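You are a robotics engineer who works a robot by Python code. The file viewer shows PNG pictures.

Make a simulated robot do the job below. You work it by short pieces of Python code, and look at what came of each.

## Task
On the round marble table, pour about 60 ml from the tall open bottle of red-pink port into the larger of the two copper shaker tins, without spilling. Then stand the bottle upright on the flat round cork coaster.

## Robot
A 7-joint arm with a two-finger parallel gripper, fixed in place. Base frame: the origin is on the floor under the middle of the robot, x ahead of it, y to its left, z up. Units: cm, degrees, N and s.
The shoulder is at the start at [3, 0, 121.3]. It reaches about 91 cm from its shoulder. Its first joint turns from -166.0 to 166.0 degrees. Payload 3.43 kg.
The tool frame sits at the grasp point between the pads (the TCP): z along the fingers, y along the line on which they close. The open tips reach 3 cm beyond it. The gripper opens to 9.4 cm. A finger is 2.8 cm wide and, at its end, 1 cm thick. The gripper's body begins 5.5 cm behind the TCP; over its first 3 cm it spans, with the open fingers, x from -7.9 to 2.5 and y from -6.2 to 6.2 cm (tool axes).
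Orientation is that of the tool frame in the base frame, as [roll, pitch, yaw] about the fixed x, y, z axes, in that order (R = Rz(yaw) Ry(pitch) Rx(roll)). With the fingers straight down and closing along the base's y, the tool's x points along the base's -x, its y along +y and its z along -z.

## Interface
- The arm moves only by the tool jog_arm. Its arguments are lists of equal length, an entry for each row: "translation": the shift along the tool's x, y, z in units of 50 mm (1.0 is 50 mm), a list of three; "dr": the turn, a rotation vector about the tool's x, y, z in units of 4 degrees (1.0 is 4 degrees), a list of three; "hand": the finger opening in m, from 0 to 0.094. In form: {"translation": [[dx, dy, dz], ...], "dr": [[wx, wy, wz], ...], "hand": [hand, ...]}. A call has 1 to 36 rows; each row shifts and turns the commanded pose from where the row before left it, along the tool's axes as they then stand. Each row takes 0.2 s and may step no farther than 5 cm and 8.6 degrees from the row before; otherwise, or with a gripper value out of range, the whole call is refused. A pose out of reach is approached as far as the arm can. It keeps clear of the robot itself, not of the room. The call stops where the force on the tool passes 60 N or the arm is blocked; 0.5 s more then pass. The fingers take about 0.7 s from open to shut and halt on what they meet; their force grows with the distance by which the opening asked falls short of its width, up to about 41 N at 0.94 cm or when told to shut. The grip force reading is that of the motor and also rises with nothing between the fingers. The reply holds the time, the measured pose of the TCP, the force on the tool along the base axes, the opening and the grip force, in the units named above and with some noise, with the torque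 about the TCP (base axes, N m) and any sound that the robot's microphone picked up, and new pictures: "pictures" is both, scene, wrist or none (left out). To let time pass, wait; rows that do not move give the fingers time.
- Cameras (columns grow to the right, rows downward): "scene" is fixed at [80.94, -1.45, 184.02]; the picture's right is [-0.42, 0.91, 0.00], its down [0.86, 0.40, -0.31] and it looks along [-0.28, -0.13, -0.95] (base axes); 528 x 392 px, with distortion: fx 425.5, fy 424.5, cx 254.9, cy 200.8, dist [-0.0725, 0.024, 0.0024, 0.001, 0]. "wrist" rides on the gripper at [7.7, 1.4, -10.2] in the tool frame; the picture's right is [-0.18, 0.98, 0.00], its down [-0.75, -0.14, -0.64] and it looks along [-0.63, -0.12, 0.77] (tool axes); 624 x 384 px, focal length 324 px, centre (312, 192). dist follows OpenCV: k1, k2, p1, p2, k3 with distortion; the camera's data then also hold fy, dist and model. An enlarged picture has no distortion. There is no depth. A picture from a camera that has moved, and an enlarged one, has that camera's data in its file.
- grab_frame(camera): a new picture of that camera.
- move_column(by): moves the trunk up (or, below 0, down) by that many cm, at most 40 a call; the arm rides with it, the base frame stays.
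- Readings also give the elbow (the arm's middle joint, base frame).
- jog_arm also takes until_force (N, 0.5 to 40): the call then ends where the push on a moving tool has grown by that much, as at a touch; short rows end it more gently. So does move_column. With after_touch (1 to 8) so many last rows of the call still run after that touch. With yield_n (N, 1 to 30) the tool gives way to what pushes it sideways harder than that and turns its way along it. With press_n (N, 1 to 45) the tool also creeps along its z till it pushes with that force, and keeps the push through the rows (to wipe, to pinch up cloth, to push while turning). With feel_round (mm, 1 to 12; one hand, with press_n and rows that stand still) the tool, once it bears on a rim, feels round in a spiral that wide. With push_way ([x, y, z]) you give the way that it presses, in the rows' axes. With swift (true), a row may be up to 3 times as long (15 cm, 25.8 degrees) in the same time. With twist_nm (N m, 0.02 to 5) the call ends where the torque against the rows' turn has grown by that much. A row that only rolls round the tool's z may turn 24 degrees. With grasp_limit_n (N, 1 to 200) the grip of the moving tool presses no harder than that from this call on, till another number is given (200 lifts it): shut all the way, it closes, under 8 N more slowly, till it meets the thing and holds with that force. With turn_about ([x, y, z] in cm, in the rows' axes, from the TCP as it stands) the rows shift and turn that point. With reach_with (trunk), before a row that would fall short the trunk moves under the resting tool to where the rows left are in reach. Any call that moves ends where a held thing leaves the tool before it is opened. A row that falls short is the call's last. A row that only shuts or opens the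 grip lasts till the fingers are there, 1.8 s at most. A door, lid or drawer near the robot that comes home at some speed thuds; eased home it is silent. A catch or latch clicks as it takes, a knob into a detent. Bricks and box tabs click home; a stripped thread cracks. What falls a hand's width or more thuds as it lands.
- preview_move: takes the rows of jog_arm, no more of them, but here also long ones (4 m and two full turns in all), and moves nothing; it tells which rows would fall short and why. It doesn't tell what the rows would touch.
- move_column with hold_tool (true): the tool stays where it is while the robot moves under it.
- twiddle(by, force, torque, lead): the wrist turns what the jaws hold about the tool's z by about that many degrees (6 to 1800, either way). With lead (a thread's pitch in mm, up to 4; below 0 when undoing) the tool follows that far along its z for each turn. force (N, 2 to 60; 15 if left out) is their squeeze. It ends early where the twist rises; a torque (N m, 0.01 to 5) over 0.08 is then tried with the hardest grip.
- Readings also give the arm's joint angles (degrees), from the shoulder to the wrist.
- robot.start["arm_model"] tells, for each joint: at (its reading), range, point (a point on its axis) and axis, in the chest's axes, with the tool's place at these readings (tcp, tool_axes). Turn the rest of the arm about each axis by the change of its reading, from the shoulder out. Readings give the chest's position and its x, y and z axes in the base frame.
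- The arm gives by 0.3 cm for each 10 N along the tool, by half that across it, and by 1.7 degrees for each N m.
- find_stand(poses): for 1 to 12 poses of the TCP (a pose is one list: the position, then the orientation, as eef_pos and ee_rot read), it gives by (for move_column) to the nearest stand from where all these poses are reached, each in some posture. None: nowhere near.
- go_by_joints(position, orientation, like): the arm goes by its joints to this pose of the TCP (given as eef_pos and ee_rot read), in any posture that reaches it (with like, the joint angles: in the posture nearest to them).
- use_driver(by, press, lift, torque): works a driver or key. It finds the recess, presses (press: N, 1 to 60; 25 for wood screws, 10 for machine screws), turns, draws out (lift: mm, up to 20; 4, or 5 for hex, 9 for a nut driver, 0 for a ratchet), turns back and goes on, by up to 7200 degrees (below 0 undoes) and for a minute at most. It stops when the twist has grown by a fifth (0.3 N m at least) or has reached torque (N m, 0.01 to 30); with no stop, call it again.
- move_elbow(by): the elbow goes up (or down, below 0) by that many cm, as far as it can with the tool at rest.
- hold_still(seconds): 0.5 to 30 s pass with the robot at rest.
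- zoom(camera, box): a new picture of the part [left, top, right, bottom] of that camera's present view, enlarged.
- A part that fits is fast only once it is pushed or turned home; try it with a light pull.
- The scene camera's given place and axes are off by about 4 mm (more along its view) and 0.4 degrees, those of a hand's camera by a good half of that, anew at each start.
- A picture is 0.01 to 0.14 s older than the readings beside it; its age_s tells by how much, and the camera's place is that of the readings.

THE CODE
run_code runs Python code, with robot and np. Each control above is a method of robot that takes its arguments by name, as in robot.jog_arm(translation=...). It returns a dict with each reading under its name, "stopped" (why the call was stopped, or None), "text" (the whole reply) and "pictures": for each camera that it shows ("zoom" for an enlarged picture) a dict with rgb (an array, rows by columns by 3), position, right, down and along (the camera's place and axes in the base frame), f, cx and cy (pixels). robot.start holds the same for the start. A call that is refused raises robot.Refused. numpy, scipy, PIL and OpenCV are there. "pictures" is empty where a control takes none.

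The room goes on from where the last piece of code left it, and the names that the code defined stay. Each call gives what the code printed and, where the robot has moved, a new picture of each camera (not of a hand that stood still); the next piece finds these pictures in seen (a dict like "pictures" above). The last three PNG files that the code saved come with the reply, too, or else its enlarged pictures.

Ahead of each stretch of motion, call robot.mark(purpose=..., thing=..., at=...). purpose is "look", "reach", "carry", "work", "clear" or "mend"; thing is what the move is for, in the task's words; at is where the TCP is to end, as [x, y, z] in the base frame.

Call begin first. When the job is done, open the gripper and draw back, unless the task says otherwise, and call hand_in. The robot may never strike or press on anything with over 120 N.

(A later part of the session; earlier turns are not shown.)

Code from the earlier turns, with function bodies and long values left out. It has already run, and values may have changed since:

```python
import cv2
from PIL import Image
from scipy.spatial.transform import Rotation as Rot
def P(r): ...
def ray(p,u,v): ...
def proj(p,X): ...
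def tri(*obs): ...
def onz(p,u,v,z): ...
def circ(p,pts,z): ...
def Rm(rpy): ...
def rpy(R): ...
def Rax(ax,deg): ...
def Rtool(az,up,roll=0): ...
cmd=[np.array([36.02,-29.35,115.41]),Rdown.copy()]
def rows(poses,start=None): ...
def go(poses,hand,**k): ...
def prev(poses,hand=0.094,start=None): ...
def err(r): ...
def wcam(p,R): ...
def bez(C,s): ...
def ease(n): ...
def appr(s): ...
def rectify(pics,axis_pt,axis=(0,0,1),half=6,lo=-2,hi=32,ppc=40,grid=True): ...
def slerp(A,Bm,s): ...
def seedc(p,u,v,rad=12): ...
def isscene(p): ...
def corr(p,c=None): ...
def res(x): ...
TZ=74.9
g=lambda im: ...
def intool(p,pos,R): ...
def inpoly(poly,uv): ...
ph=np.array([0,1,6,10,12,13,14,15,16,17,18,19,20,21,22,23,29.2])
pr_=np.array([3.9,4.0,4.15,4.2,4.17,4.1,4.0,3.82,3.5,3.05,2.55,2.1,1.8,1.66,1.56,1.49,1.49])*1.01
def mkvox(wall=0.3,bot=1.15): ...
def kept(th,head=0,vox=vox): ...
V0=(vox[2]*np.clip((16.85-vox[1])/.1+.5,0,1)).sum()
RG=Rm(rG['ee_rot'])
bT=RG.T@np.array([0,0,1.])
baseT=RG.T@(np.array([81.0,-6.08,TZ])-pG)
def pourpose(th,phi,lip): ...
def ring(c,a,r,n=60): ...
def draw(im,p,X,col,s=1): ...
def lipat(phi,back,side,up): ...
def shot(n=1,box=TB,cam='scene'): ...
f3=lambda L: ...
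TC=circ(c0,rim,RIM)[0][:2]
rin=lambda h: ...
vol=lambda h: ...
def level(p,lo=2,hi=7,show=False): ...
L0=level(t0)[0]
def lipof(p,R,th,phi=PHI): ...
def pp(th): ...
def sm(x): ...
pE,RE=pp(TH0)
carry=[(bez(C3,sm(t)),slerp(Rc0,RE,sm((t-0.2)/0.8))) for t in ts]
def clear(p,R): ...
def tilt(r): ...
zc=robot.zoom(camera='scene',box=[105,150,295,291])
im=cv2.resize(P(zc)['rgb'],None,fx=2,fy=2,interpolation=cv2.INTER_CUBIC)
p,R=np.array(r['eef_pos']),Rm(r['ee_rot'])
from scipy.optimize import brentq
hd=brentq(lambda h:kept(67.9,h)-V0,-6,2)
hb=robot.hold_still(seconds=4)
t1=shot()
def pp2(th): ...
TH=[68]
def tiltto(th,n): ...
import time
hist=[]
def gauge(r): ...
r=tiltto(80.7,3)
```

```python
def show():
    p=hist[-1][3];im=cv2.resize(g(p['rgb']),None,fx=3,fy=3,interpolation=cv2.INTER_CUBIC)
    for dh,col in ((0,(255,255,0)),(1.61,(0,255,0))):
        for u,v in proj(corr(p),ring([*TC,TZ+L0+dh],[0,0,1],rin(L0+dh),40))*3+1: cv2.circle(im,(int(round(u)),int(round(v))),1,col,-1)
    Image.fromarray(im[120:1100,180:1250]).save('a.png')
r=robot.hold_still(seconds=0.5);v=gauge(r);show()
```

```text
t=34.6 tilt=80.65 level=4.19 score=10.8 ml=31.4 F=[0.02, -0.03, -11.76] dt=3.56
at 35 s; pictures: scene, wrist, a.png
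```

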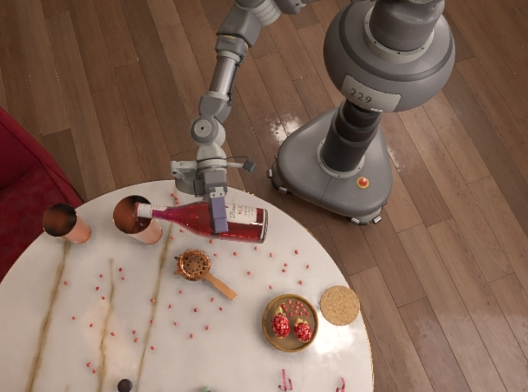

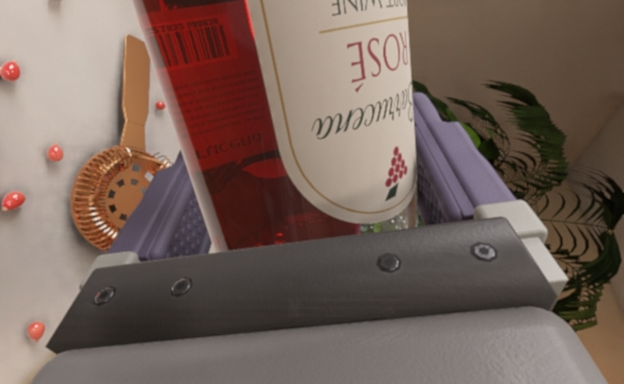

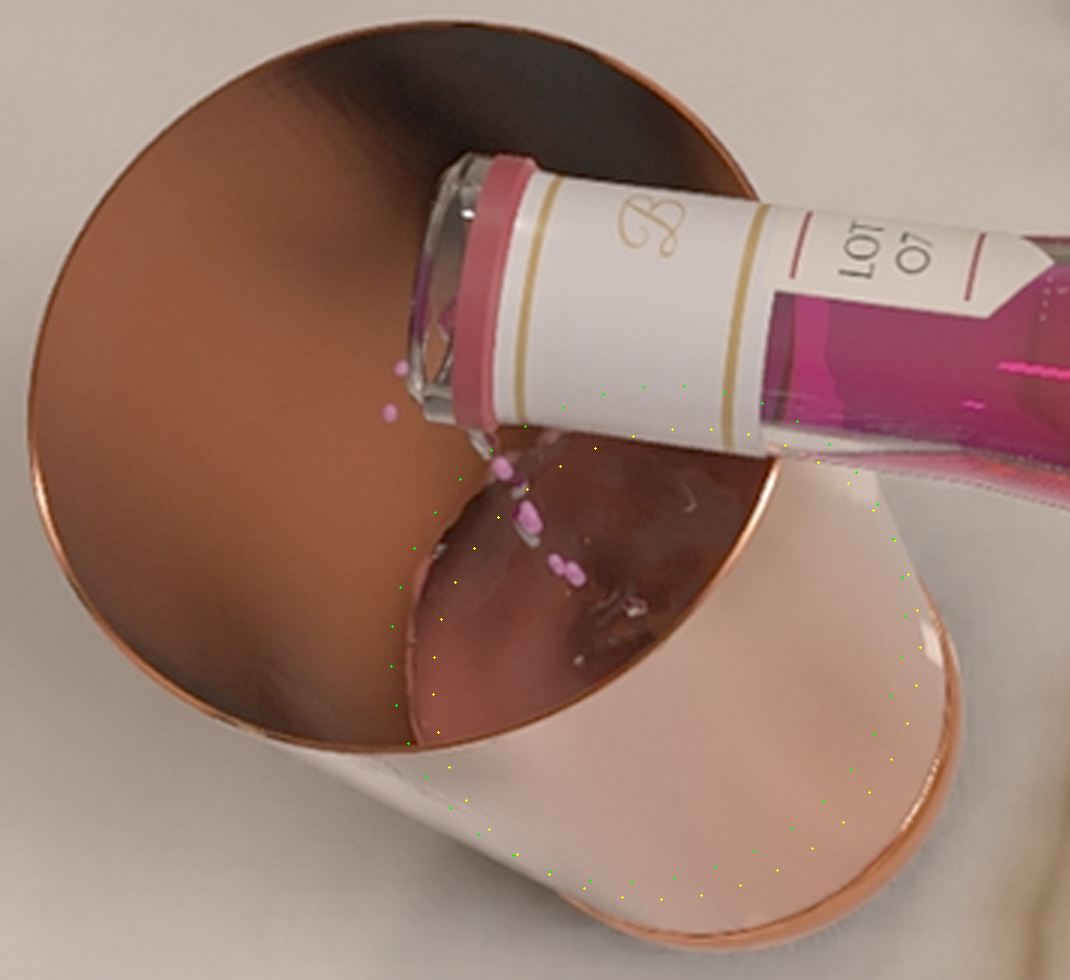

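```python
r=robot.hold_still(seconds=0.5);v=gauge(r);show()
```

```text
t=38.0 tilt=80.65 level=4.46 score=9.9 ml=41.7 F=[0.24, 0.17, -11.09] dt=3.89
at 38 s; pictures: scene, wrist, a.png
```

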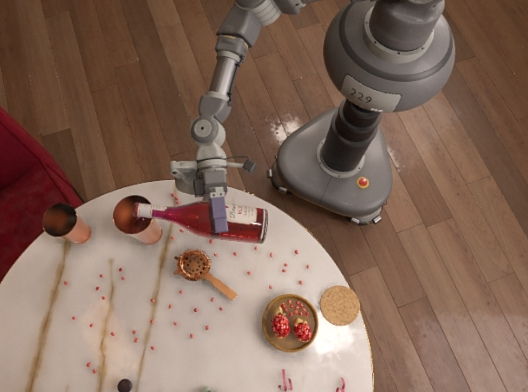

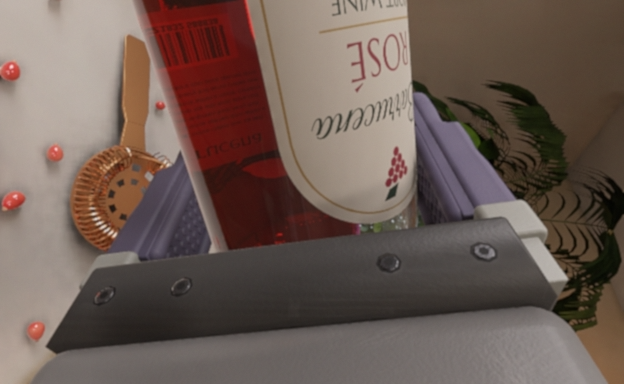

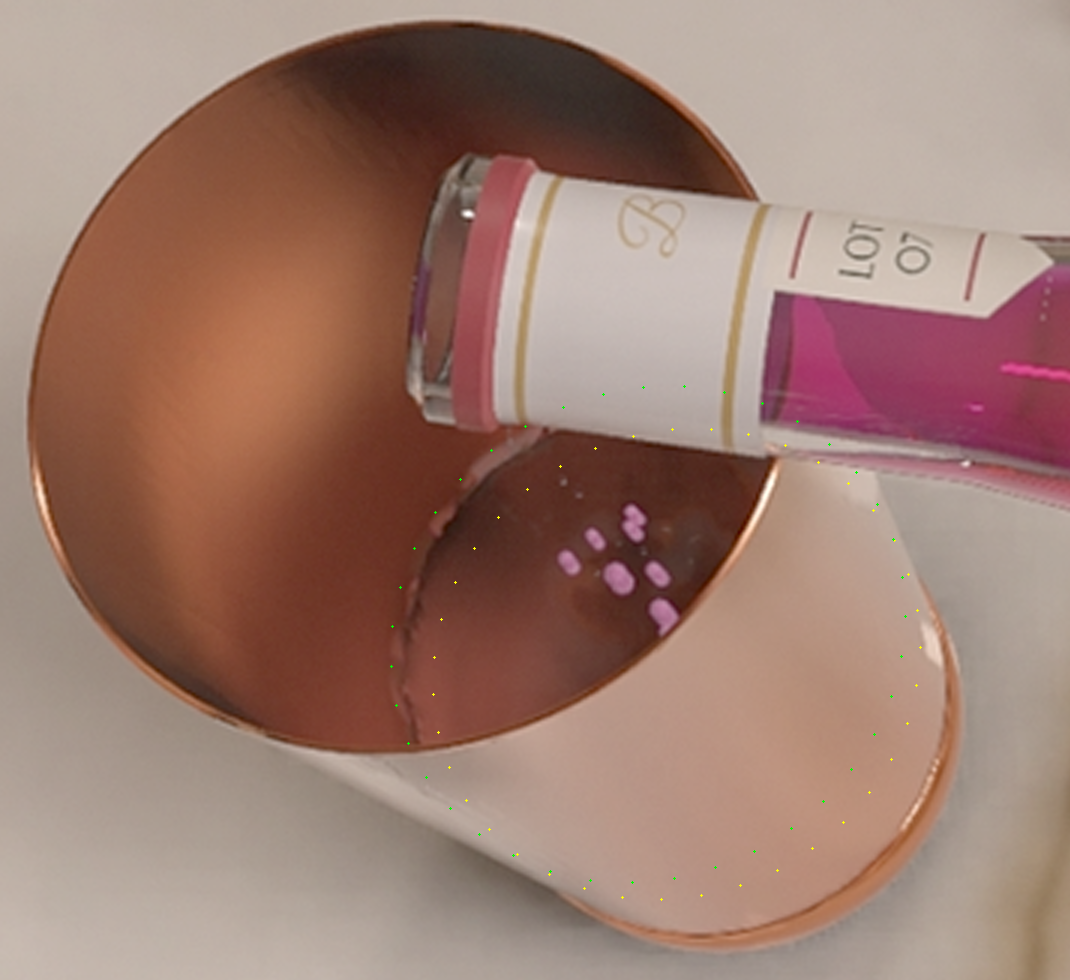

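```python
r=tiltto(80.95,2);v=gauge(r);show()
```

```text
t=41.7 tilt=81.04 level=4.65 score=10.3 ml=48.9 F=[-0.2, 0.1, -11.6] dt=2.98
at 42 s; pictures: scene, wrist, a.png
```

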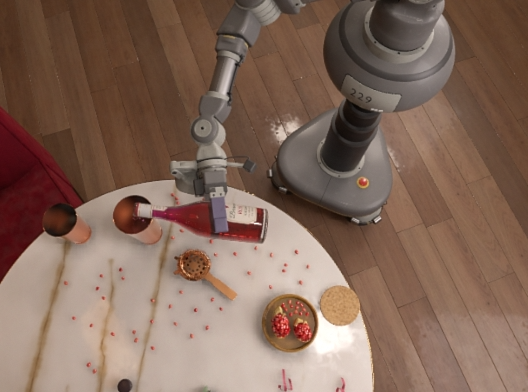

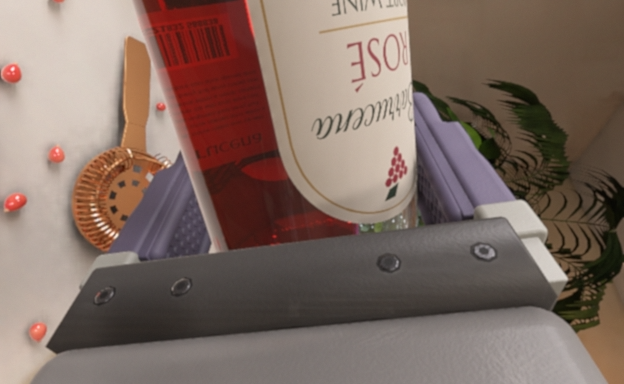

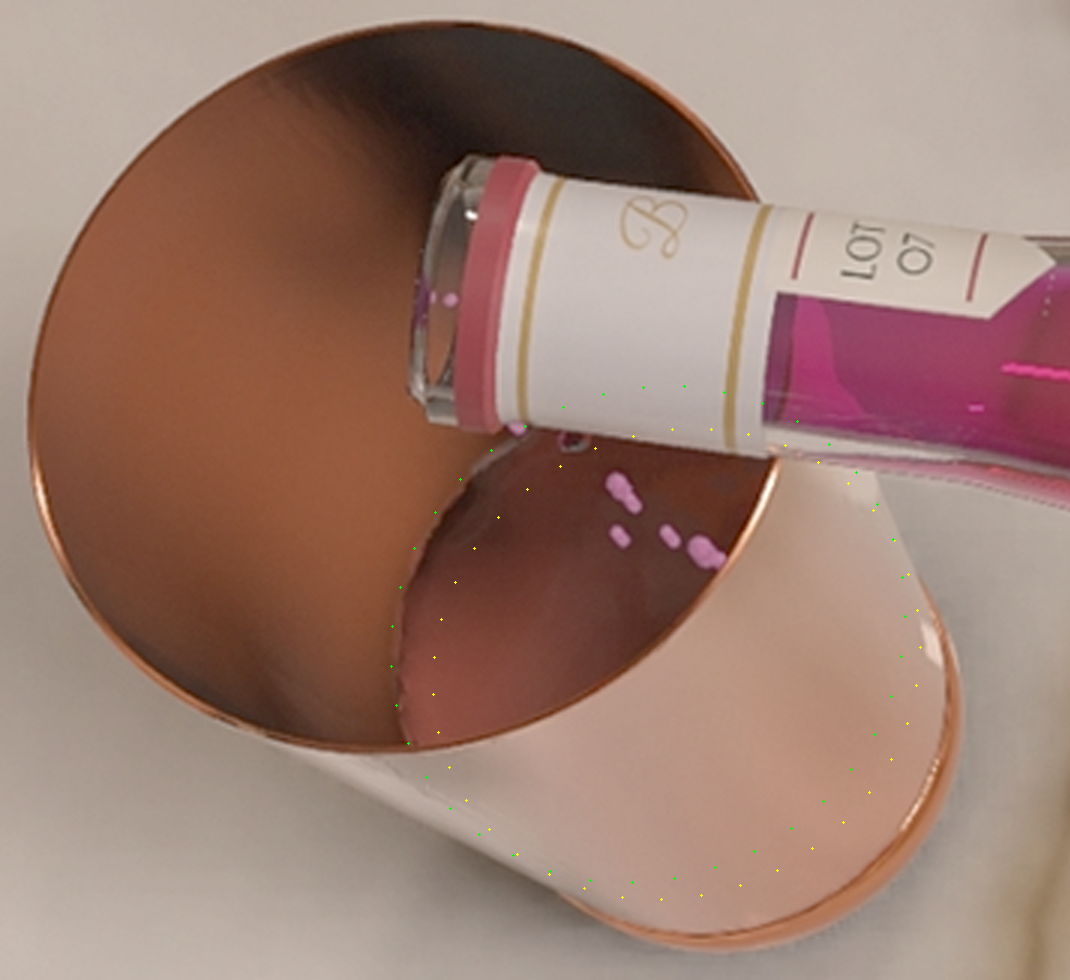

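```python
r=tiltto(68,8)
ha=robot.hold_still(seconds=4);print(hb['mean force'],ha['mean force']);v=gauge(ha);show()
```

```text
[0.02, 0.07, -11.93] [0.15, -0.02, -11.23]
t=50.6 tilt=68.26 level=4.93 score=11.9 ml=59.5 F=[0.15, -0.02, -11.23] dt=1.69
at 51 s; pictures: scene, wrist, a.png
```

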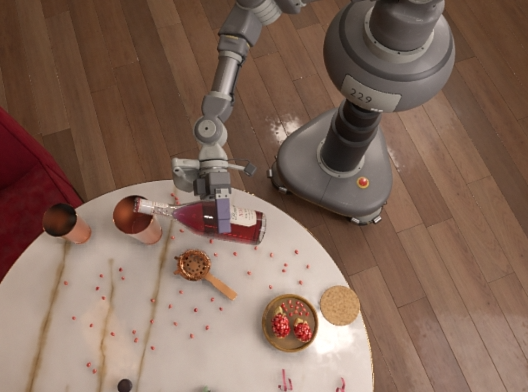

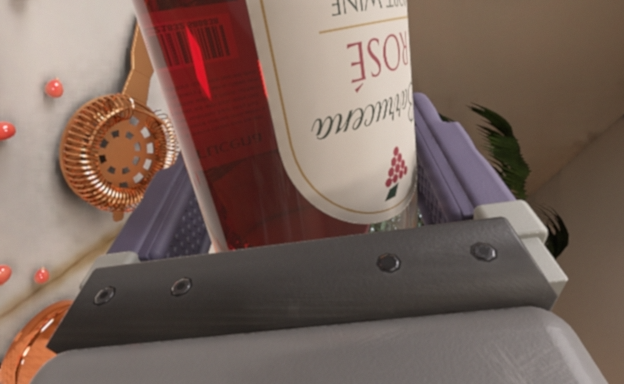

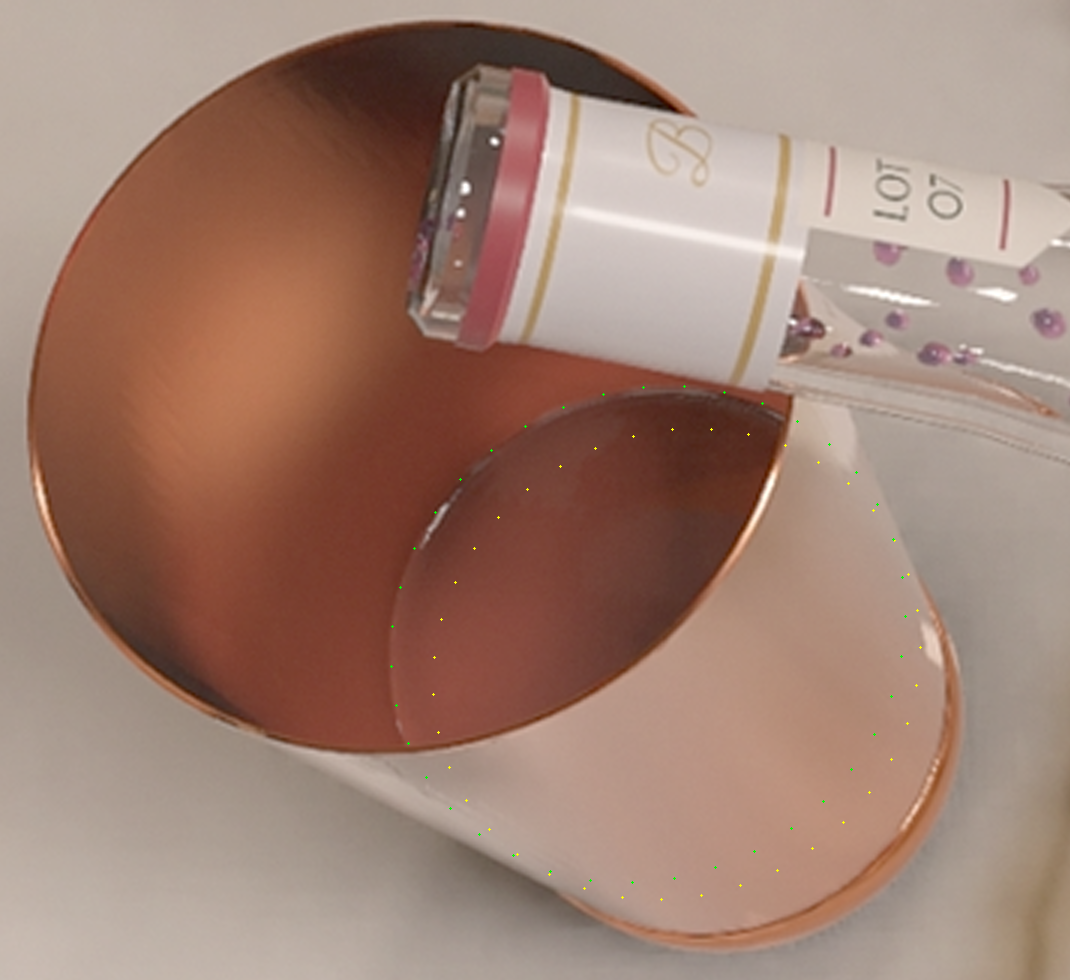

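```python
CO=np.array([63.58,14.27,TZ+0.55]);RP=Rax([0,0,1],10)@RG
pP=CO-RP@baseT
p0,Rc0=cmd[0].copy(),cmd[1].copy();pH=pP+[0,0,1.5]
C4=[p0,p0+[0,12,3],[60,6,95],pH+[-0.3,0,7],pH]
N=28;ts=np.arange(1,N+1)/N
path=[(bez(C4,sm(t)),slerp(Rc0,RP,sm(t/0.7))) for t in ts]
for p,R in path[::3]: print(p,round(np.degrees(np.arccos(min(1,(R@bT)[2]))),1),np.round(clear(p,R),1),p+R@baseT)
txt=prev(path+[(pP,RP),(pP-12*RP[:,2],RP)],0.0);print(txt)
if 'every row' in txt:
    robot.mark(purpose='carry',thing='bottle of port, onto the flat round cork coaster',at=pP.tolist())
    r=go(path,0.0);print(r['text'],err(r),tilt(r))
    zp=robot.zoom(camera='scene',box=[295,265,405,347])
    im=cv2.resize(P(zp)['rgb'],None,fx=2,fy=2,interpolation=cv2.INTER_CUBIC);p,R=np.array(r['eef_pos']),Rm(r['ee_rot'])
    for h in (0,29.2): draw(im,corr(zp),ring(p+R@(baseT+h*bT),R@bT,np.interp(h,ph,pr_)),(0,255,255),2)
    draw(im,corr(zp),ring(CO,[0,0,1],5),(0,255,0),2);print(p+R@baseT)
    Image.fromarray(im).save('a.png')
```

```text
[ 60.35 -19.95  91.37] 67.5 [8.6 3.9] [ 56.89 -10.67  87.18]
[ 60.34 -17.43  91.95] 60.7 [8.3 7.2] [56.99 -8.73 86.61]
[ 60.35 -12.43  92.88] 48.2 [ 7.8 14.1] [57.35 -5.06 85.65]
[60.49 -5.79 93.72] 33.0 [ 7.6 23.1] [58.19 -0.49 84.66]
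[60.93  1.25 94.1 ] 18.0 [ 7.7 30.7] [59.57  4.19 83.85]
[61.7   7.36 93.72] 6.0 [ 7.7 37. ] [61.22  8.28 83.02]
[62.58 11.56 92.44] 0.2 [ 6.8 41. ] [62.55 11.49 81.69]
[63.24 13.69 90.48] 0.0 [ 4.8 43.1] [63.23 13.59 79.73]
[63.54 14.32 88.56] 0.0 [ 2.9 43.7] [63.52 14.22 77.81]
[63.59 14.37 87.7 ] 0.0 [ 2.  43.8] [63.58 14.27 76.95]
every row is in reach
time_s: 56.5
eef_pos: [63.48, 14.44, 87.67]
ee_rot: [179.8, 76.0, -158.7]
wrist_force: [-0.6, 0.0, -10.2]
wrist_torque: [0.05, -0.04, 0.01]
grip_width: 8.53
grip_force: 40.6
joint angles: [36.9, 103.0, 55.4, 98.9, -29.4, -49.2, -61.1]
elbow: [32.84, -18.76, 111.21]
joints allow a turn about the tool's z of: [250.0, -250.0]
trunk travel left (down, up): [-22.2, 36.8]
chest position: [0.03, -0.04, 121.28]
chest axes: [[1.0, 0.0, -0.0011], [0.0, 1.0, -0.0002], [0.0011, 0.0002, 1.0]] (array([-0.11,  0.07, -0.03]), array([0.22, 0.3 , 0.16])) 0.3708371389682406
[63.41 14.38 76.92]
at 57 s; pictures: scene, wrist, a.png
```

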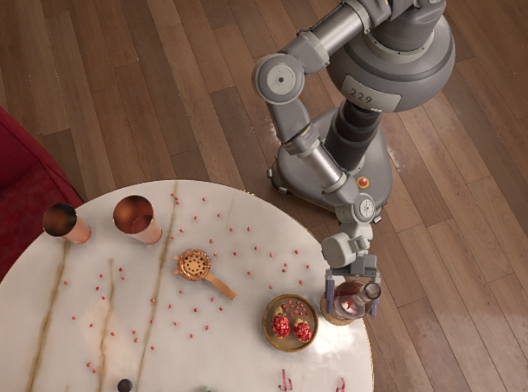

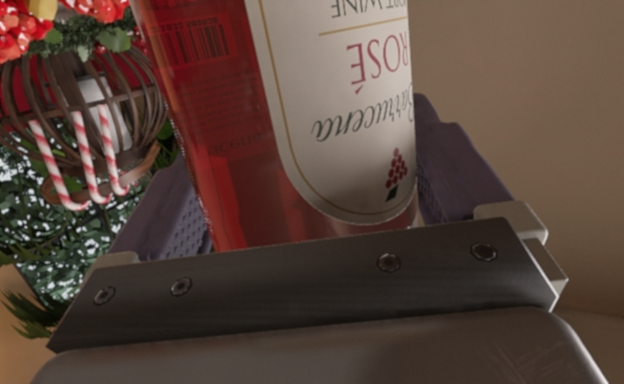

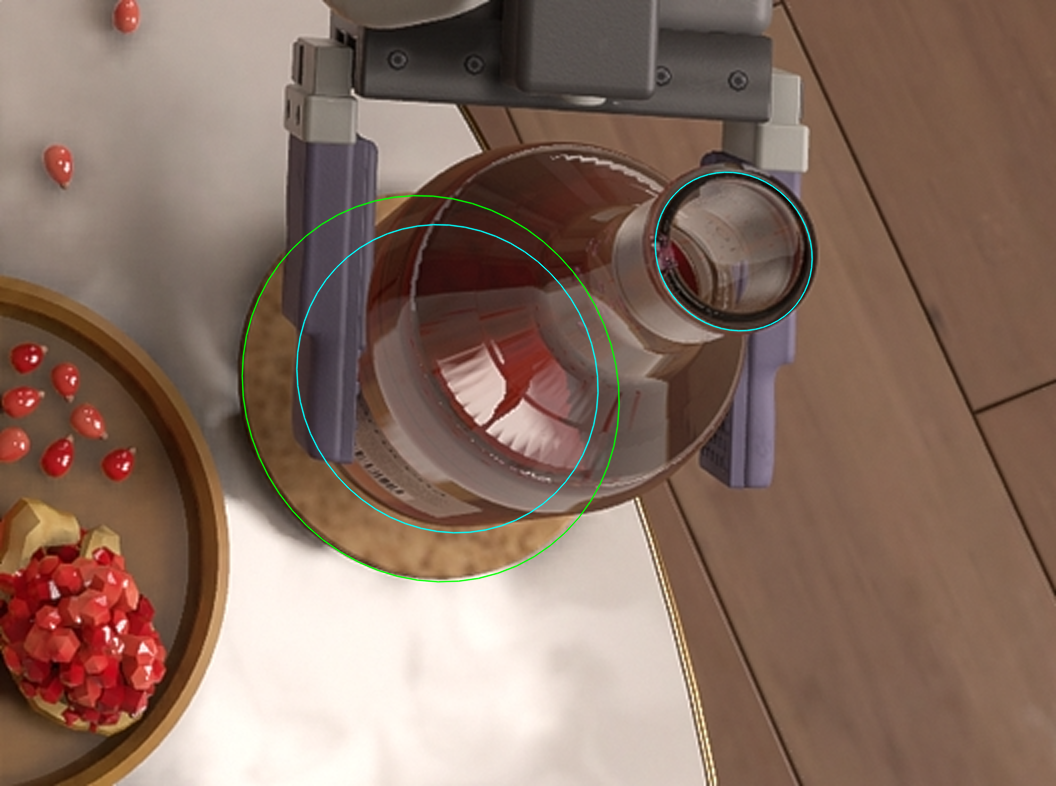

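```python
p0=cmd[0].copy();Rf=Rot.from_rotvec(np.radians([-0.2,-0.25,0])).as_matrix()@RP
dz=[.35,.7,.95,1.15,1.3,1.45,1.6,1.75,1.9,2.05,2.2]
r=go([(p0+np.array([0.15,-0.13,0])*min(1,d/0.9)-[0,0,d],Rf) for d in dz],0.0,until_force=7);print(r['text'],err(r),tilt(r))
```

```text
time_s: 58.8
eef_pos: [63.76, 14.14, 86.28]
ee_rot: [-178.4, 76.1, -157.0]
wrist_force: [-1.1, -0.1, -7.6]
wrist_torque: [0.07, -0.03, -0.02]
grip_width: 8.53
grip_force: 41.0
joint angles: [36.6, 104.8, 55.1, 96.5, -31.3, -48.5, -60.6]
elbow: [32.8, -18.37, 109.79]
joints allow a turn about the tool's z of: [250.0, -250.0]
trunk travel left (down, up): [-22.2, 36.8]
chest position: [0.0, -0.05, 121.27]
chest axes: [[1.0, 0.0, -0.0008], [0.0, 1.0, -0.0001], [0.0008, 0.0001, 1.0]]
stopped in row 9: the force on the tool changed by as much as was asked; the commanded pose now lies on the row's line, as far along as the tool got (array([ 0.02, -0.1 ,  0.78]), array([0.05, 0.3 , 0.11])) 0.15596643217657824
at 59 s; pictures: scene, wrist
```

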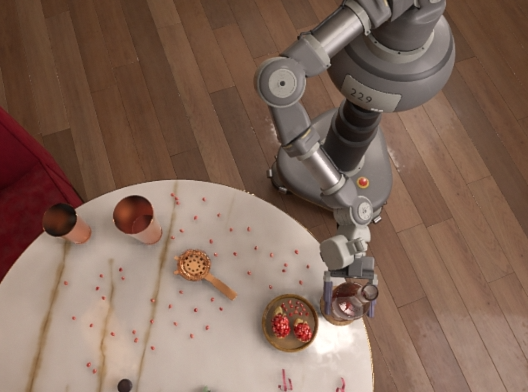

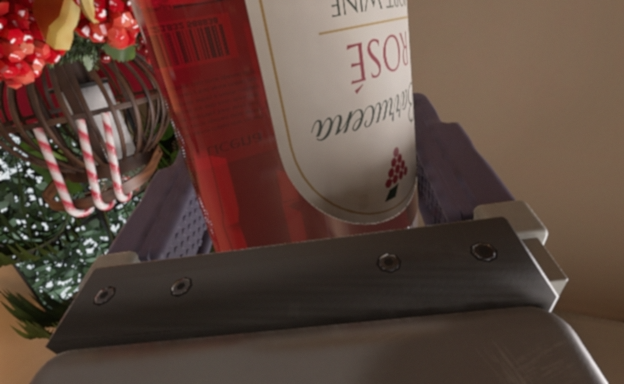

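```python
cmd[0]=np.array([cmd[0][0],cmd[0][1],86.28])
q=cmd[0]-[0,0,0.1]
out=q-13*Rf[:,2]+[0,0,4]
robot.mark(purpose='clear',thing='bottle of port on the cork coaster',at=out.tolist())
r=go([(q,Rf),(q,Rf)],[0.0,0.094]);print(r['text'],err(r))
zq=robot.zoom(camera='scene',box=[295,265,405,347])
```

```text
time_s: 60.7
eef_pos: [63.76, 14.26, 86.18]
ee_rot: [-178.4, 76.1, -157.2]
wrist_force: [-0.4, -0.8, 0.0]
wrist_torque: [0.01, 0.02, 0.0]
grip_width: 9.42
grip_force: 0.0
joint angles: [36.5, 104.9, 55.0, 96.3, -31.4, -48.5, -60.4]
elbow: [32.83, -18.21, 109.88]
joints allow a turn about the tool's z of: [250.0, -250.0]
trunk travel left (down, up): [-22.2, 36.8]
chest position: [0.05, -0.02, 121.21]
chest axes: [[1.0, 0.0, -0.0003], [0.0, 1.0, 0.0], [0.0003, 0.0, 1.0]] (array([0.02, 0.02, 0.  ]), array([ 0.05,  0.3 , -0.09]))
at 61 s; pictures: scene, wrist, 074_zoom.png
```

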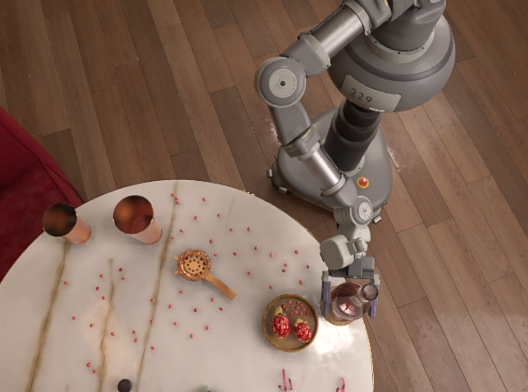

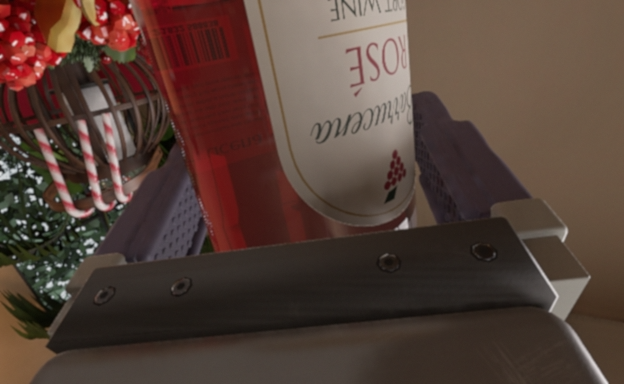

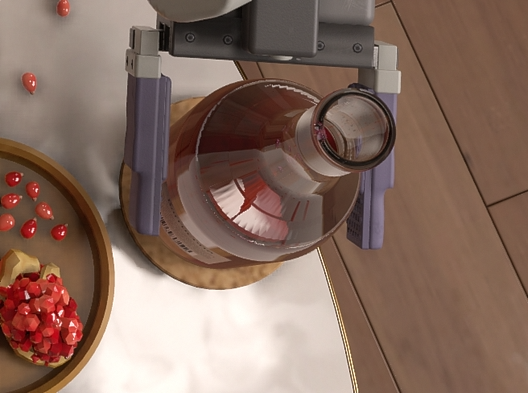

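```python
p0=cmd[0].copy();out=p0-13*Rf[:,2]+[0,0,2]
path=[(bez([p0,p0-8*Rf[:,2]-0.08*Rf[:,1],out],s),Rf) for s in ease(10)]
txt=prev(path);print(txt)
if 'every row' in txt:
    robot.mark(purpose='clear',thing='bottle of port on the cork coaster',at=out.tolist())
    r=go(path,0.094);print(r['text'])
    gauge(r)
    fa=robot.zoom(camera='scene',box=[295,265,405,347])
    fb=robot.zoom(camera='scene',box=[90,165,290,313])
    fw=[robot.zoom(camera='wrist',box=[200,0,440,148]),robot.zoom(camera='wrist',box=[210,90,450,238])]
    im,e=rectify([corr(p) for p in fw],[63.74,14.1,TZ+0.6],lo=5,hi=25,ppc=50)
    Image.fromarray(g(im)).save('a.png');Image.fromarray(P(fa)['rgb']).save('b.png');Image.fromarray(P(fb)['rgb']).resize((1056,786),Image.BICUBIC).save('c.png')
```

```text
every row is in reach
time_s: 63.1
eef_pos: [52.0, 9.72, 91.26]
ee_rot: [-178.4, 76.1, -157.2]
wrist_force: [-0.1, -0.1, -0.4]
wrist_torque: [-0.01, 0.01, 0.01]
grip_width: 9.42
grip_force: 0.1
joint angles: [50.5, 97.8, 48.1, 124.0, -32.6, -60.6, -65.6]
elbow: [27.95, -25.81, 113.77]
joints allow a turn about the tool's z of: [260.0, -250.0]
trunk travel left (down, up): [-22.2, 36.8]
chest position: [0.05, -0.03, 121.19]
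chest axes: [[1.0, 0.0, -0.0002], [0.0, 1.0, 0.0001], [0.0002, -0.0001, 1.0]]
t=63.1 tilt=0.16 level=4.93 score=12.6 ml=59.4 F=[-0.1, -0.1, -0.4] dt=1.35
at 63 s; pictures: scene, wrist, a.png, b.png, c.png
```

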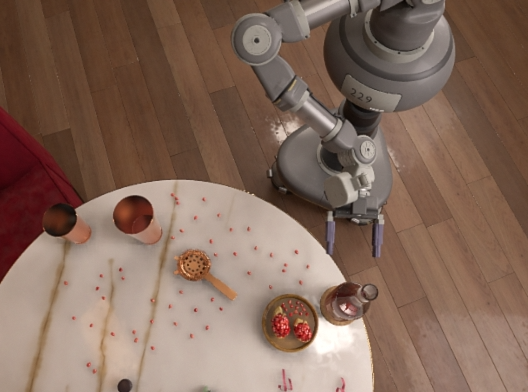

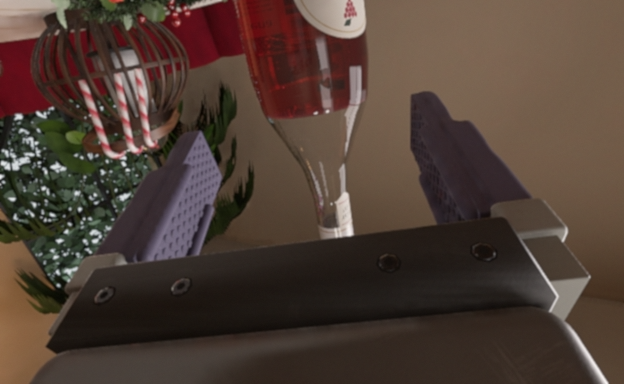

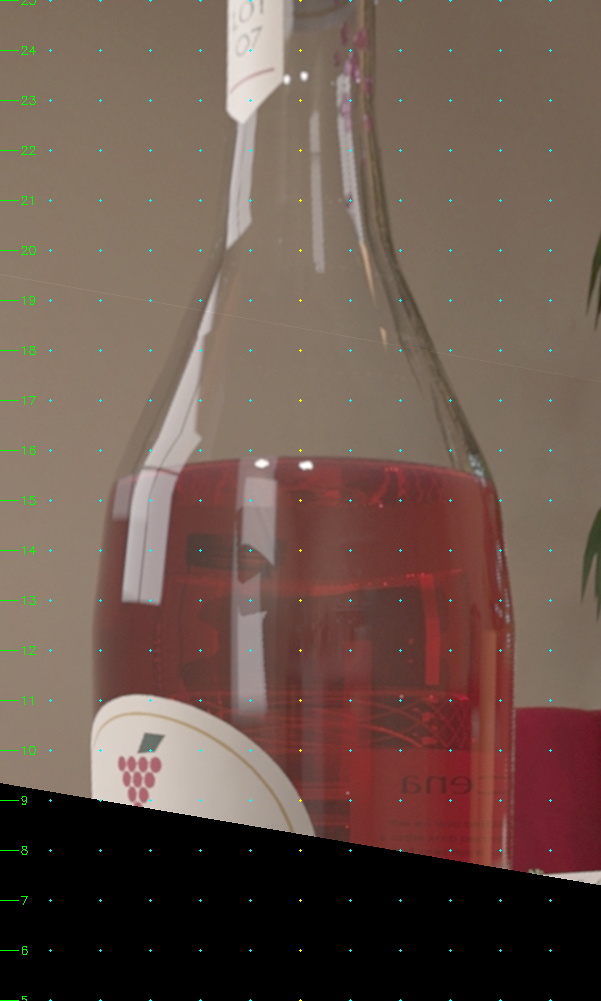

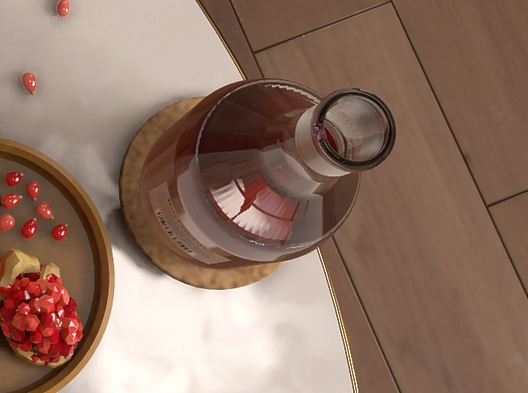

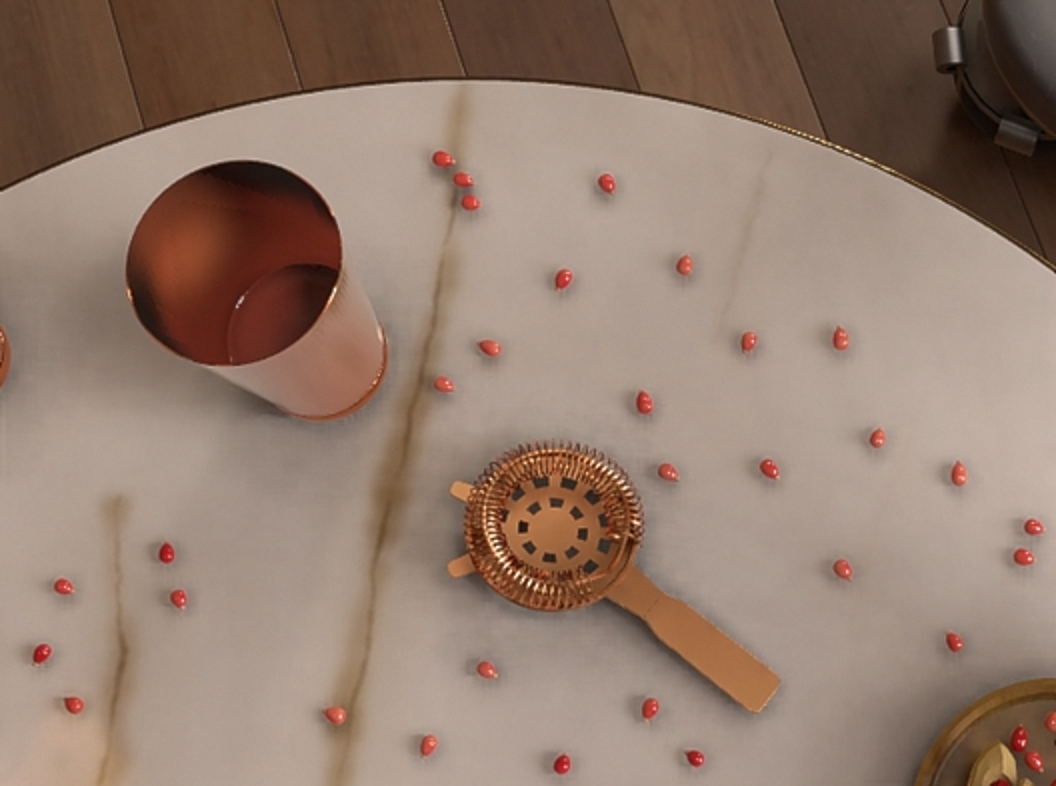

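Request:
hand_in()

```text
Handed in.
```

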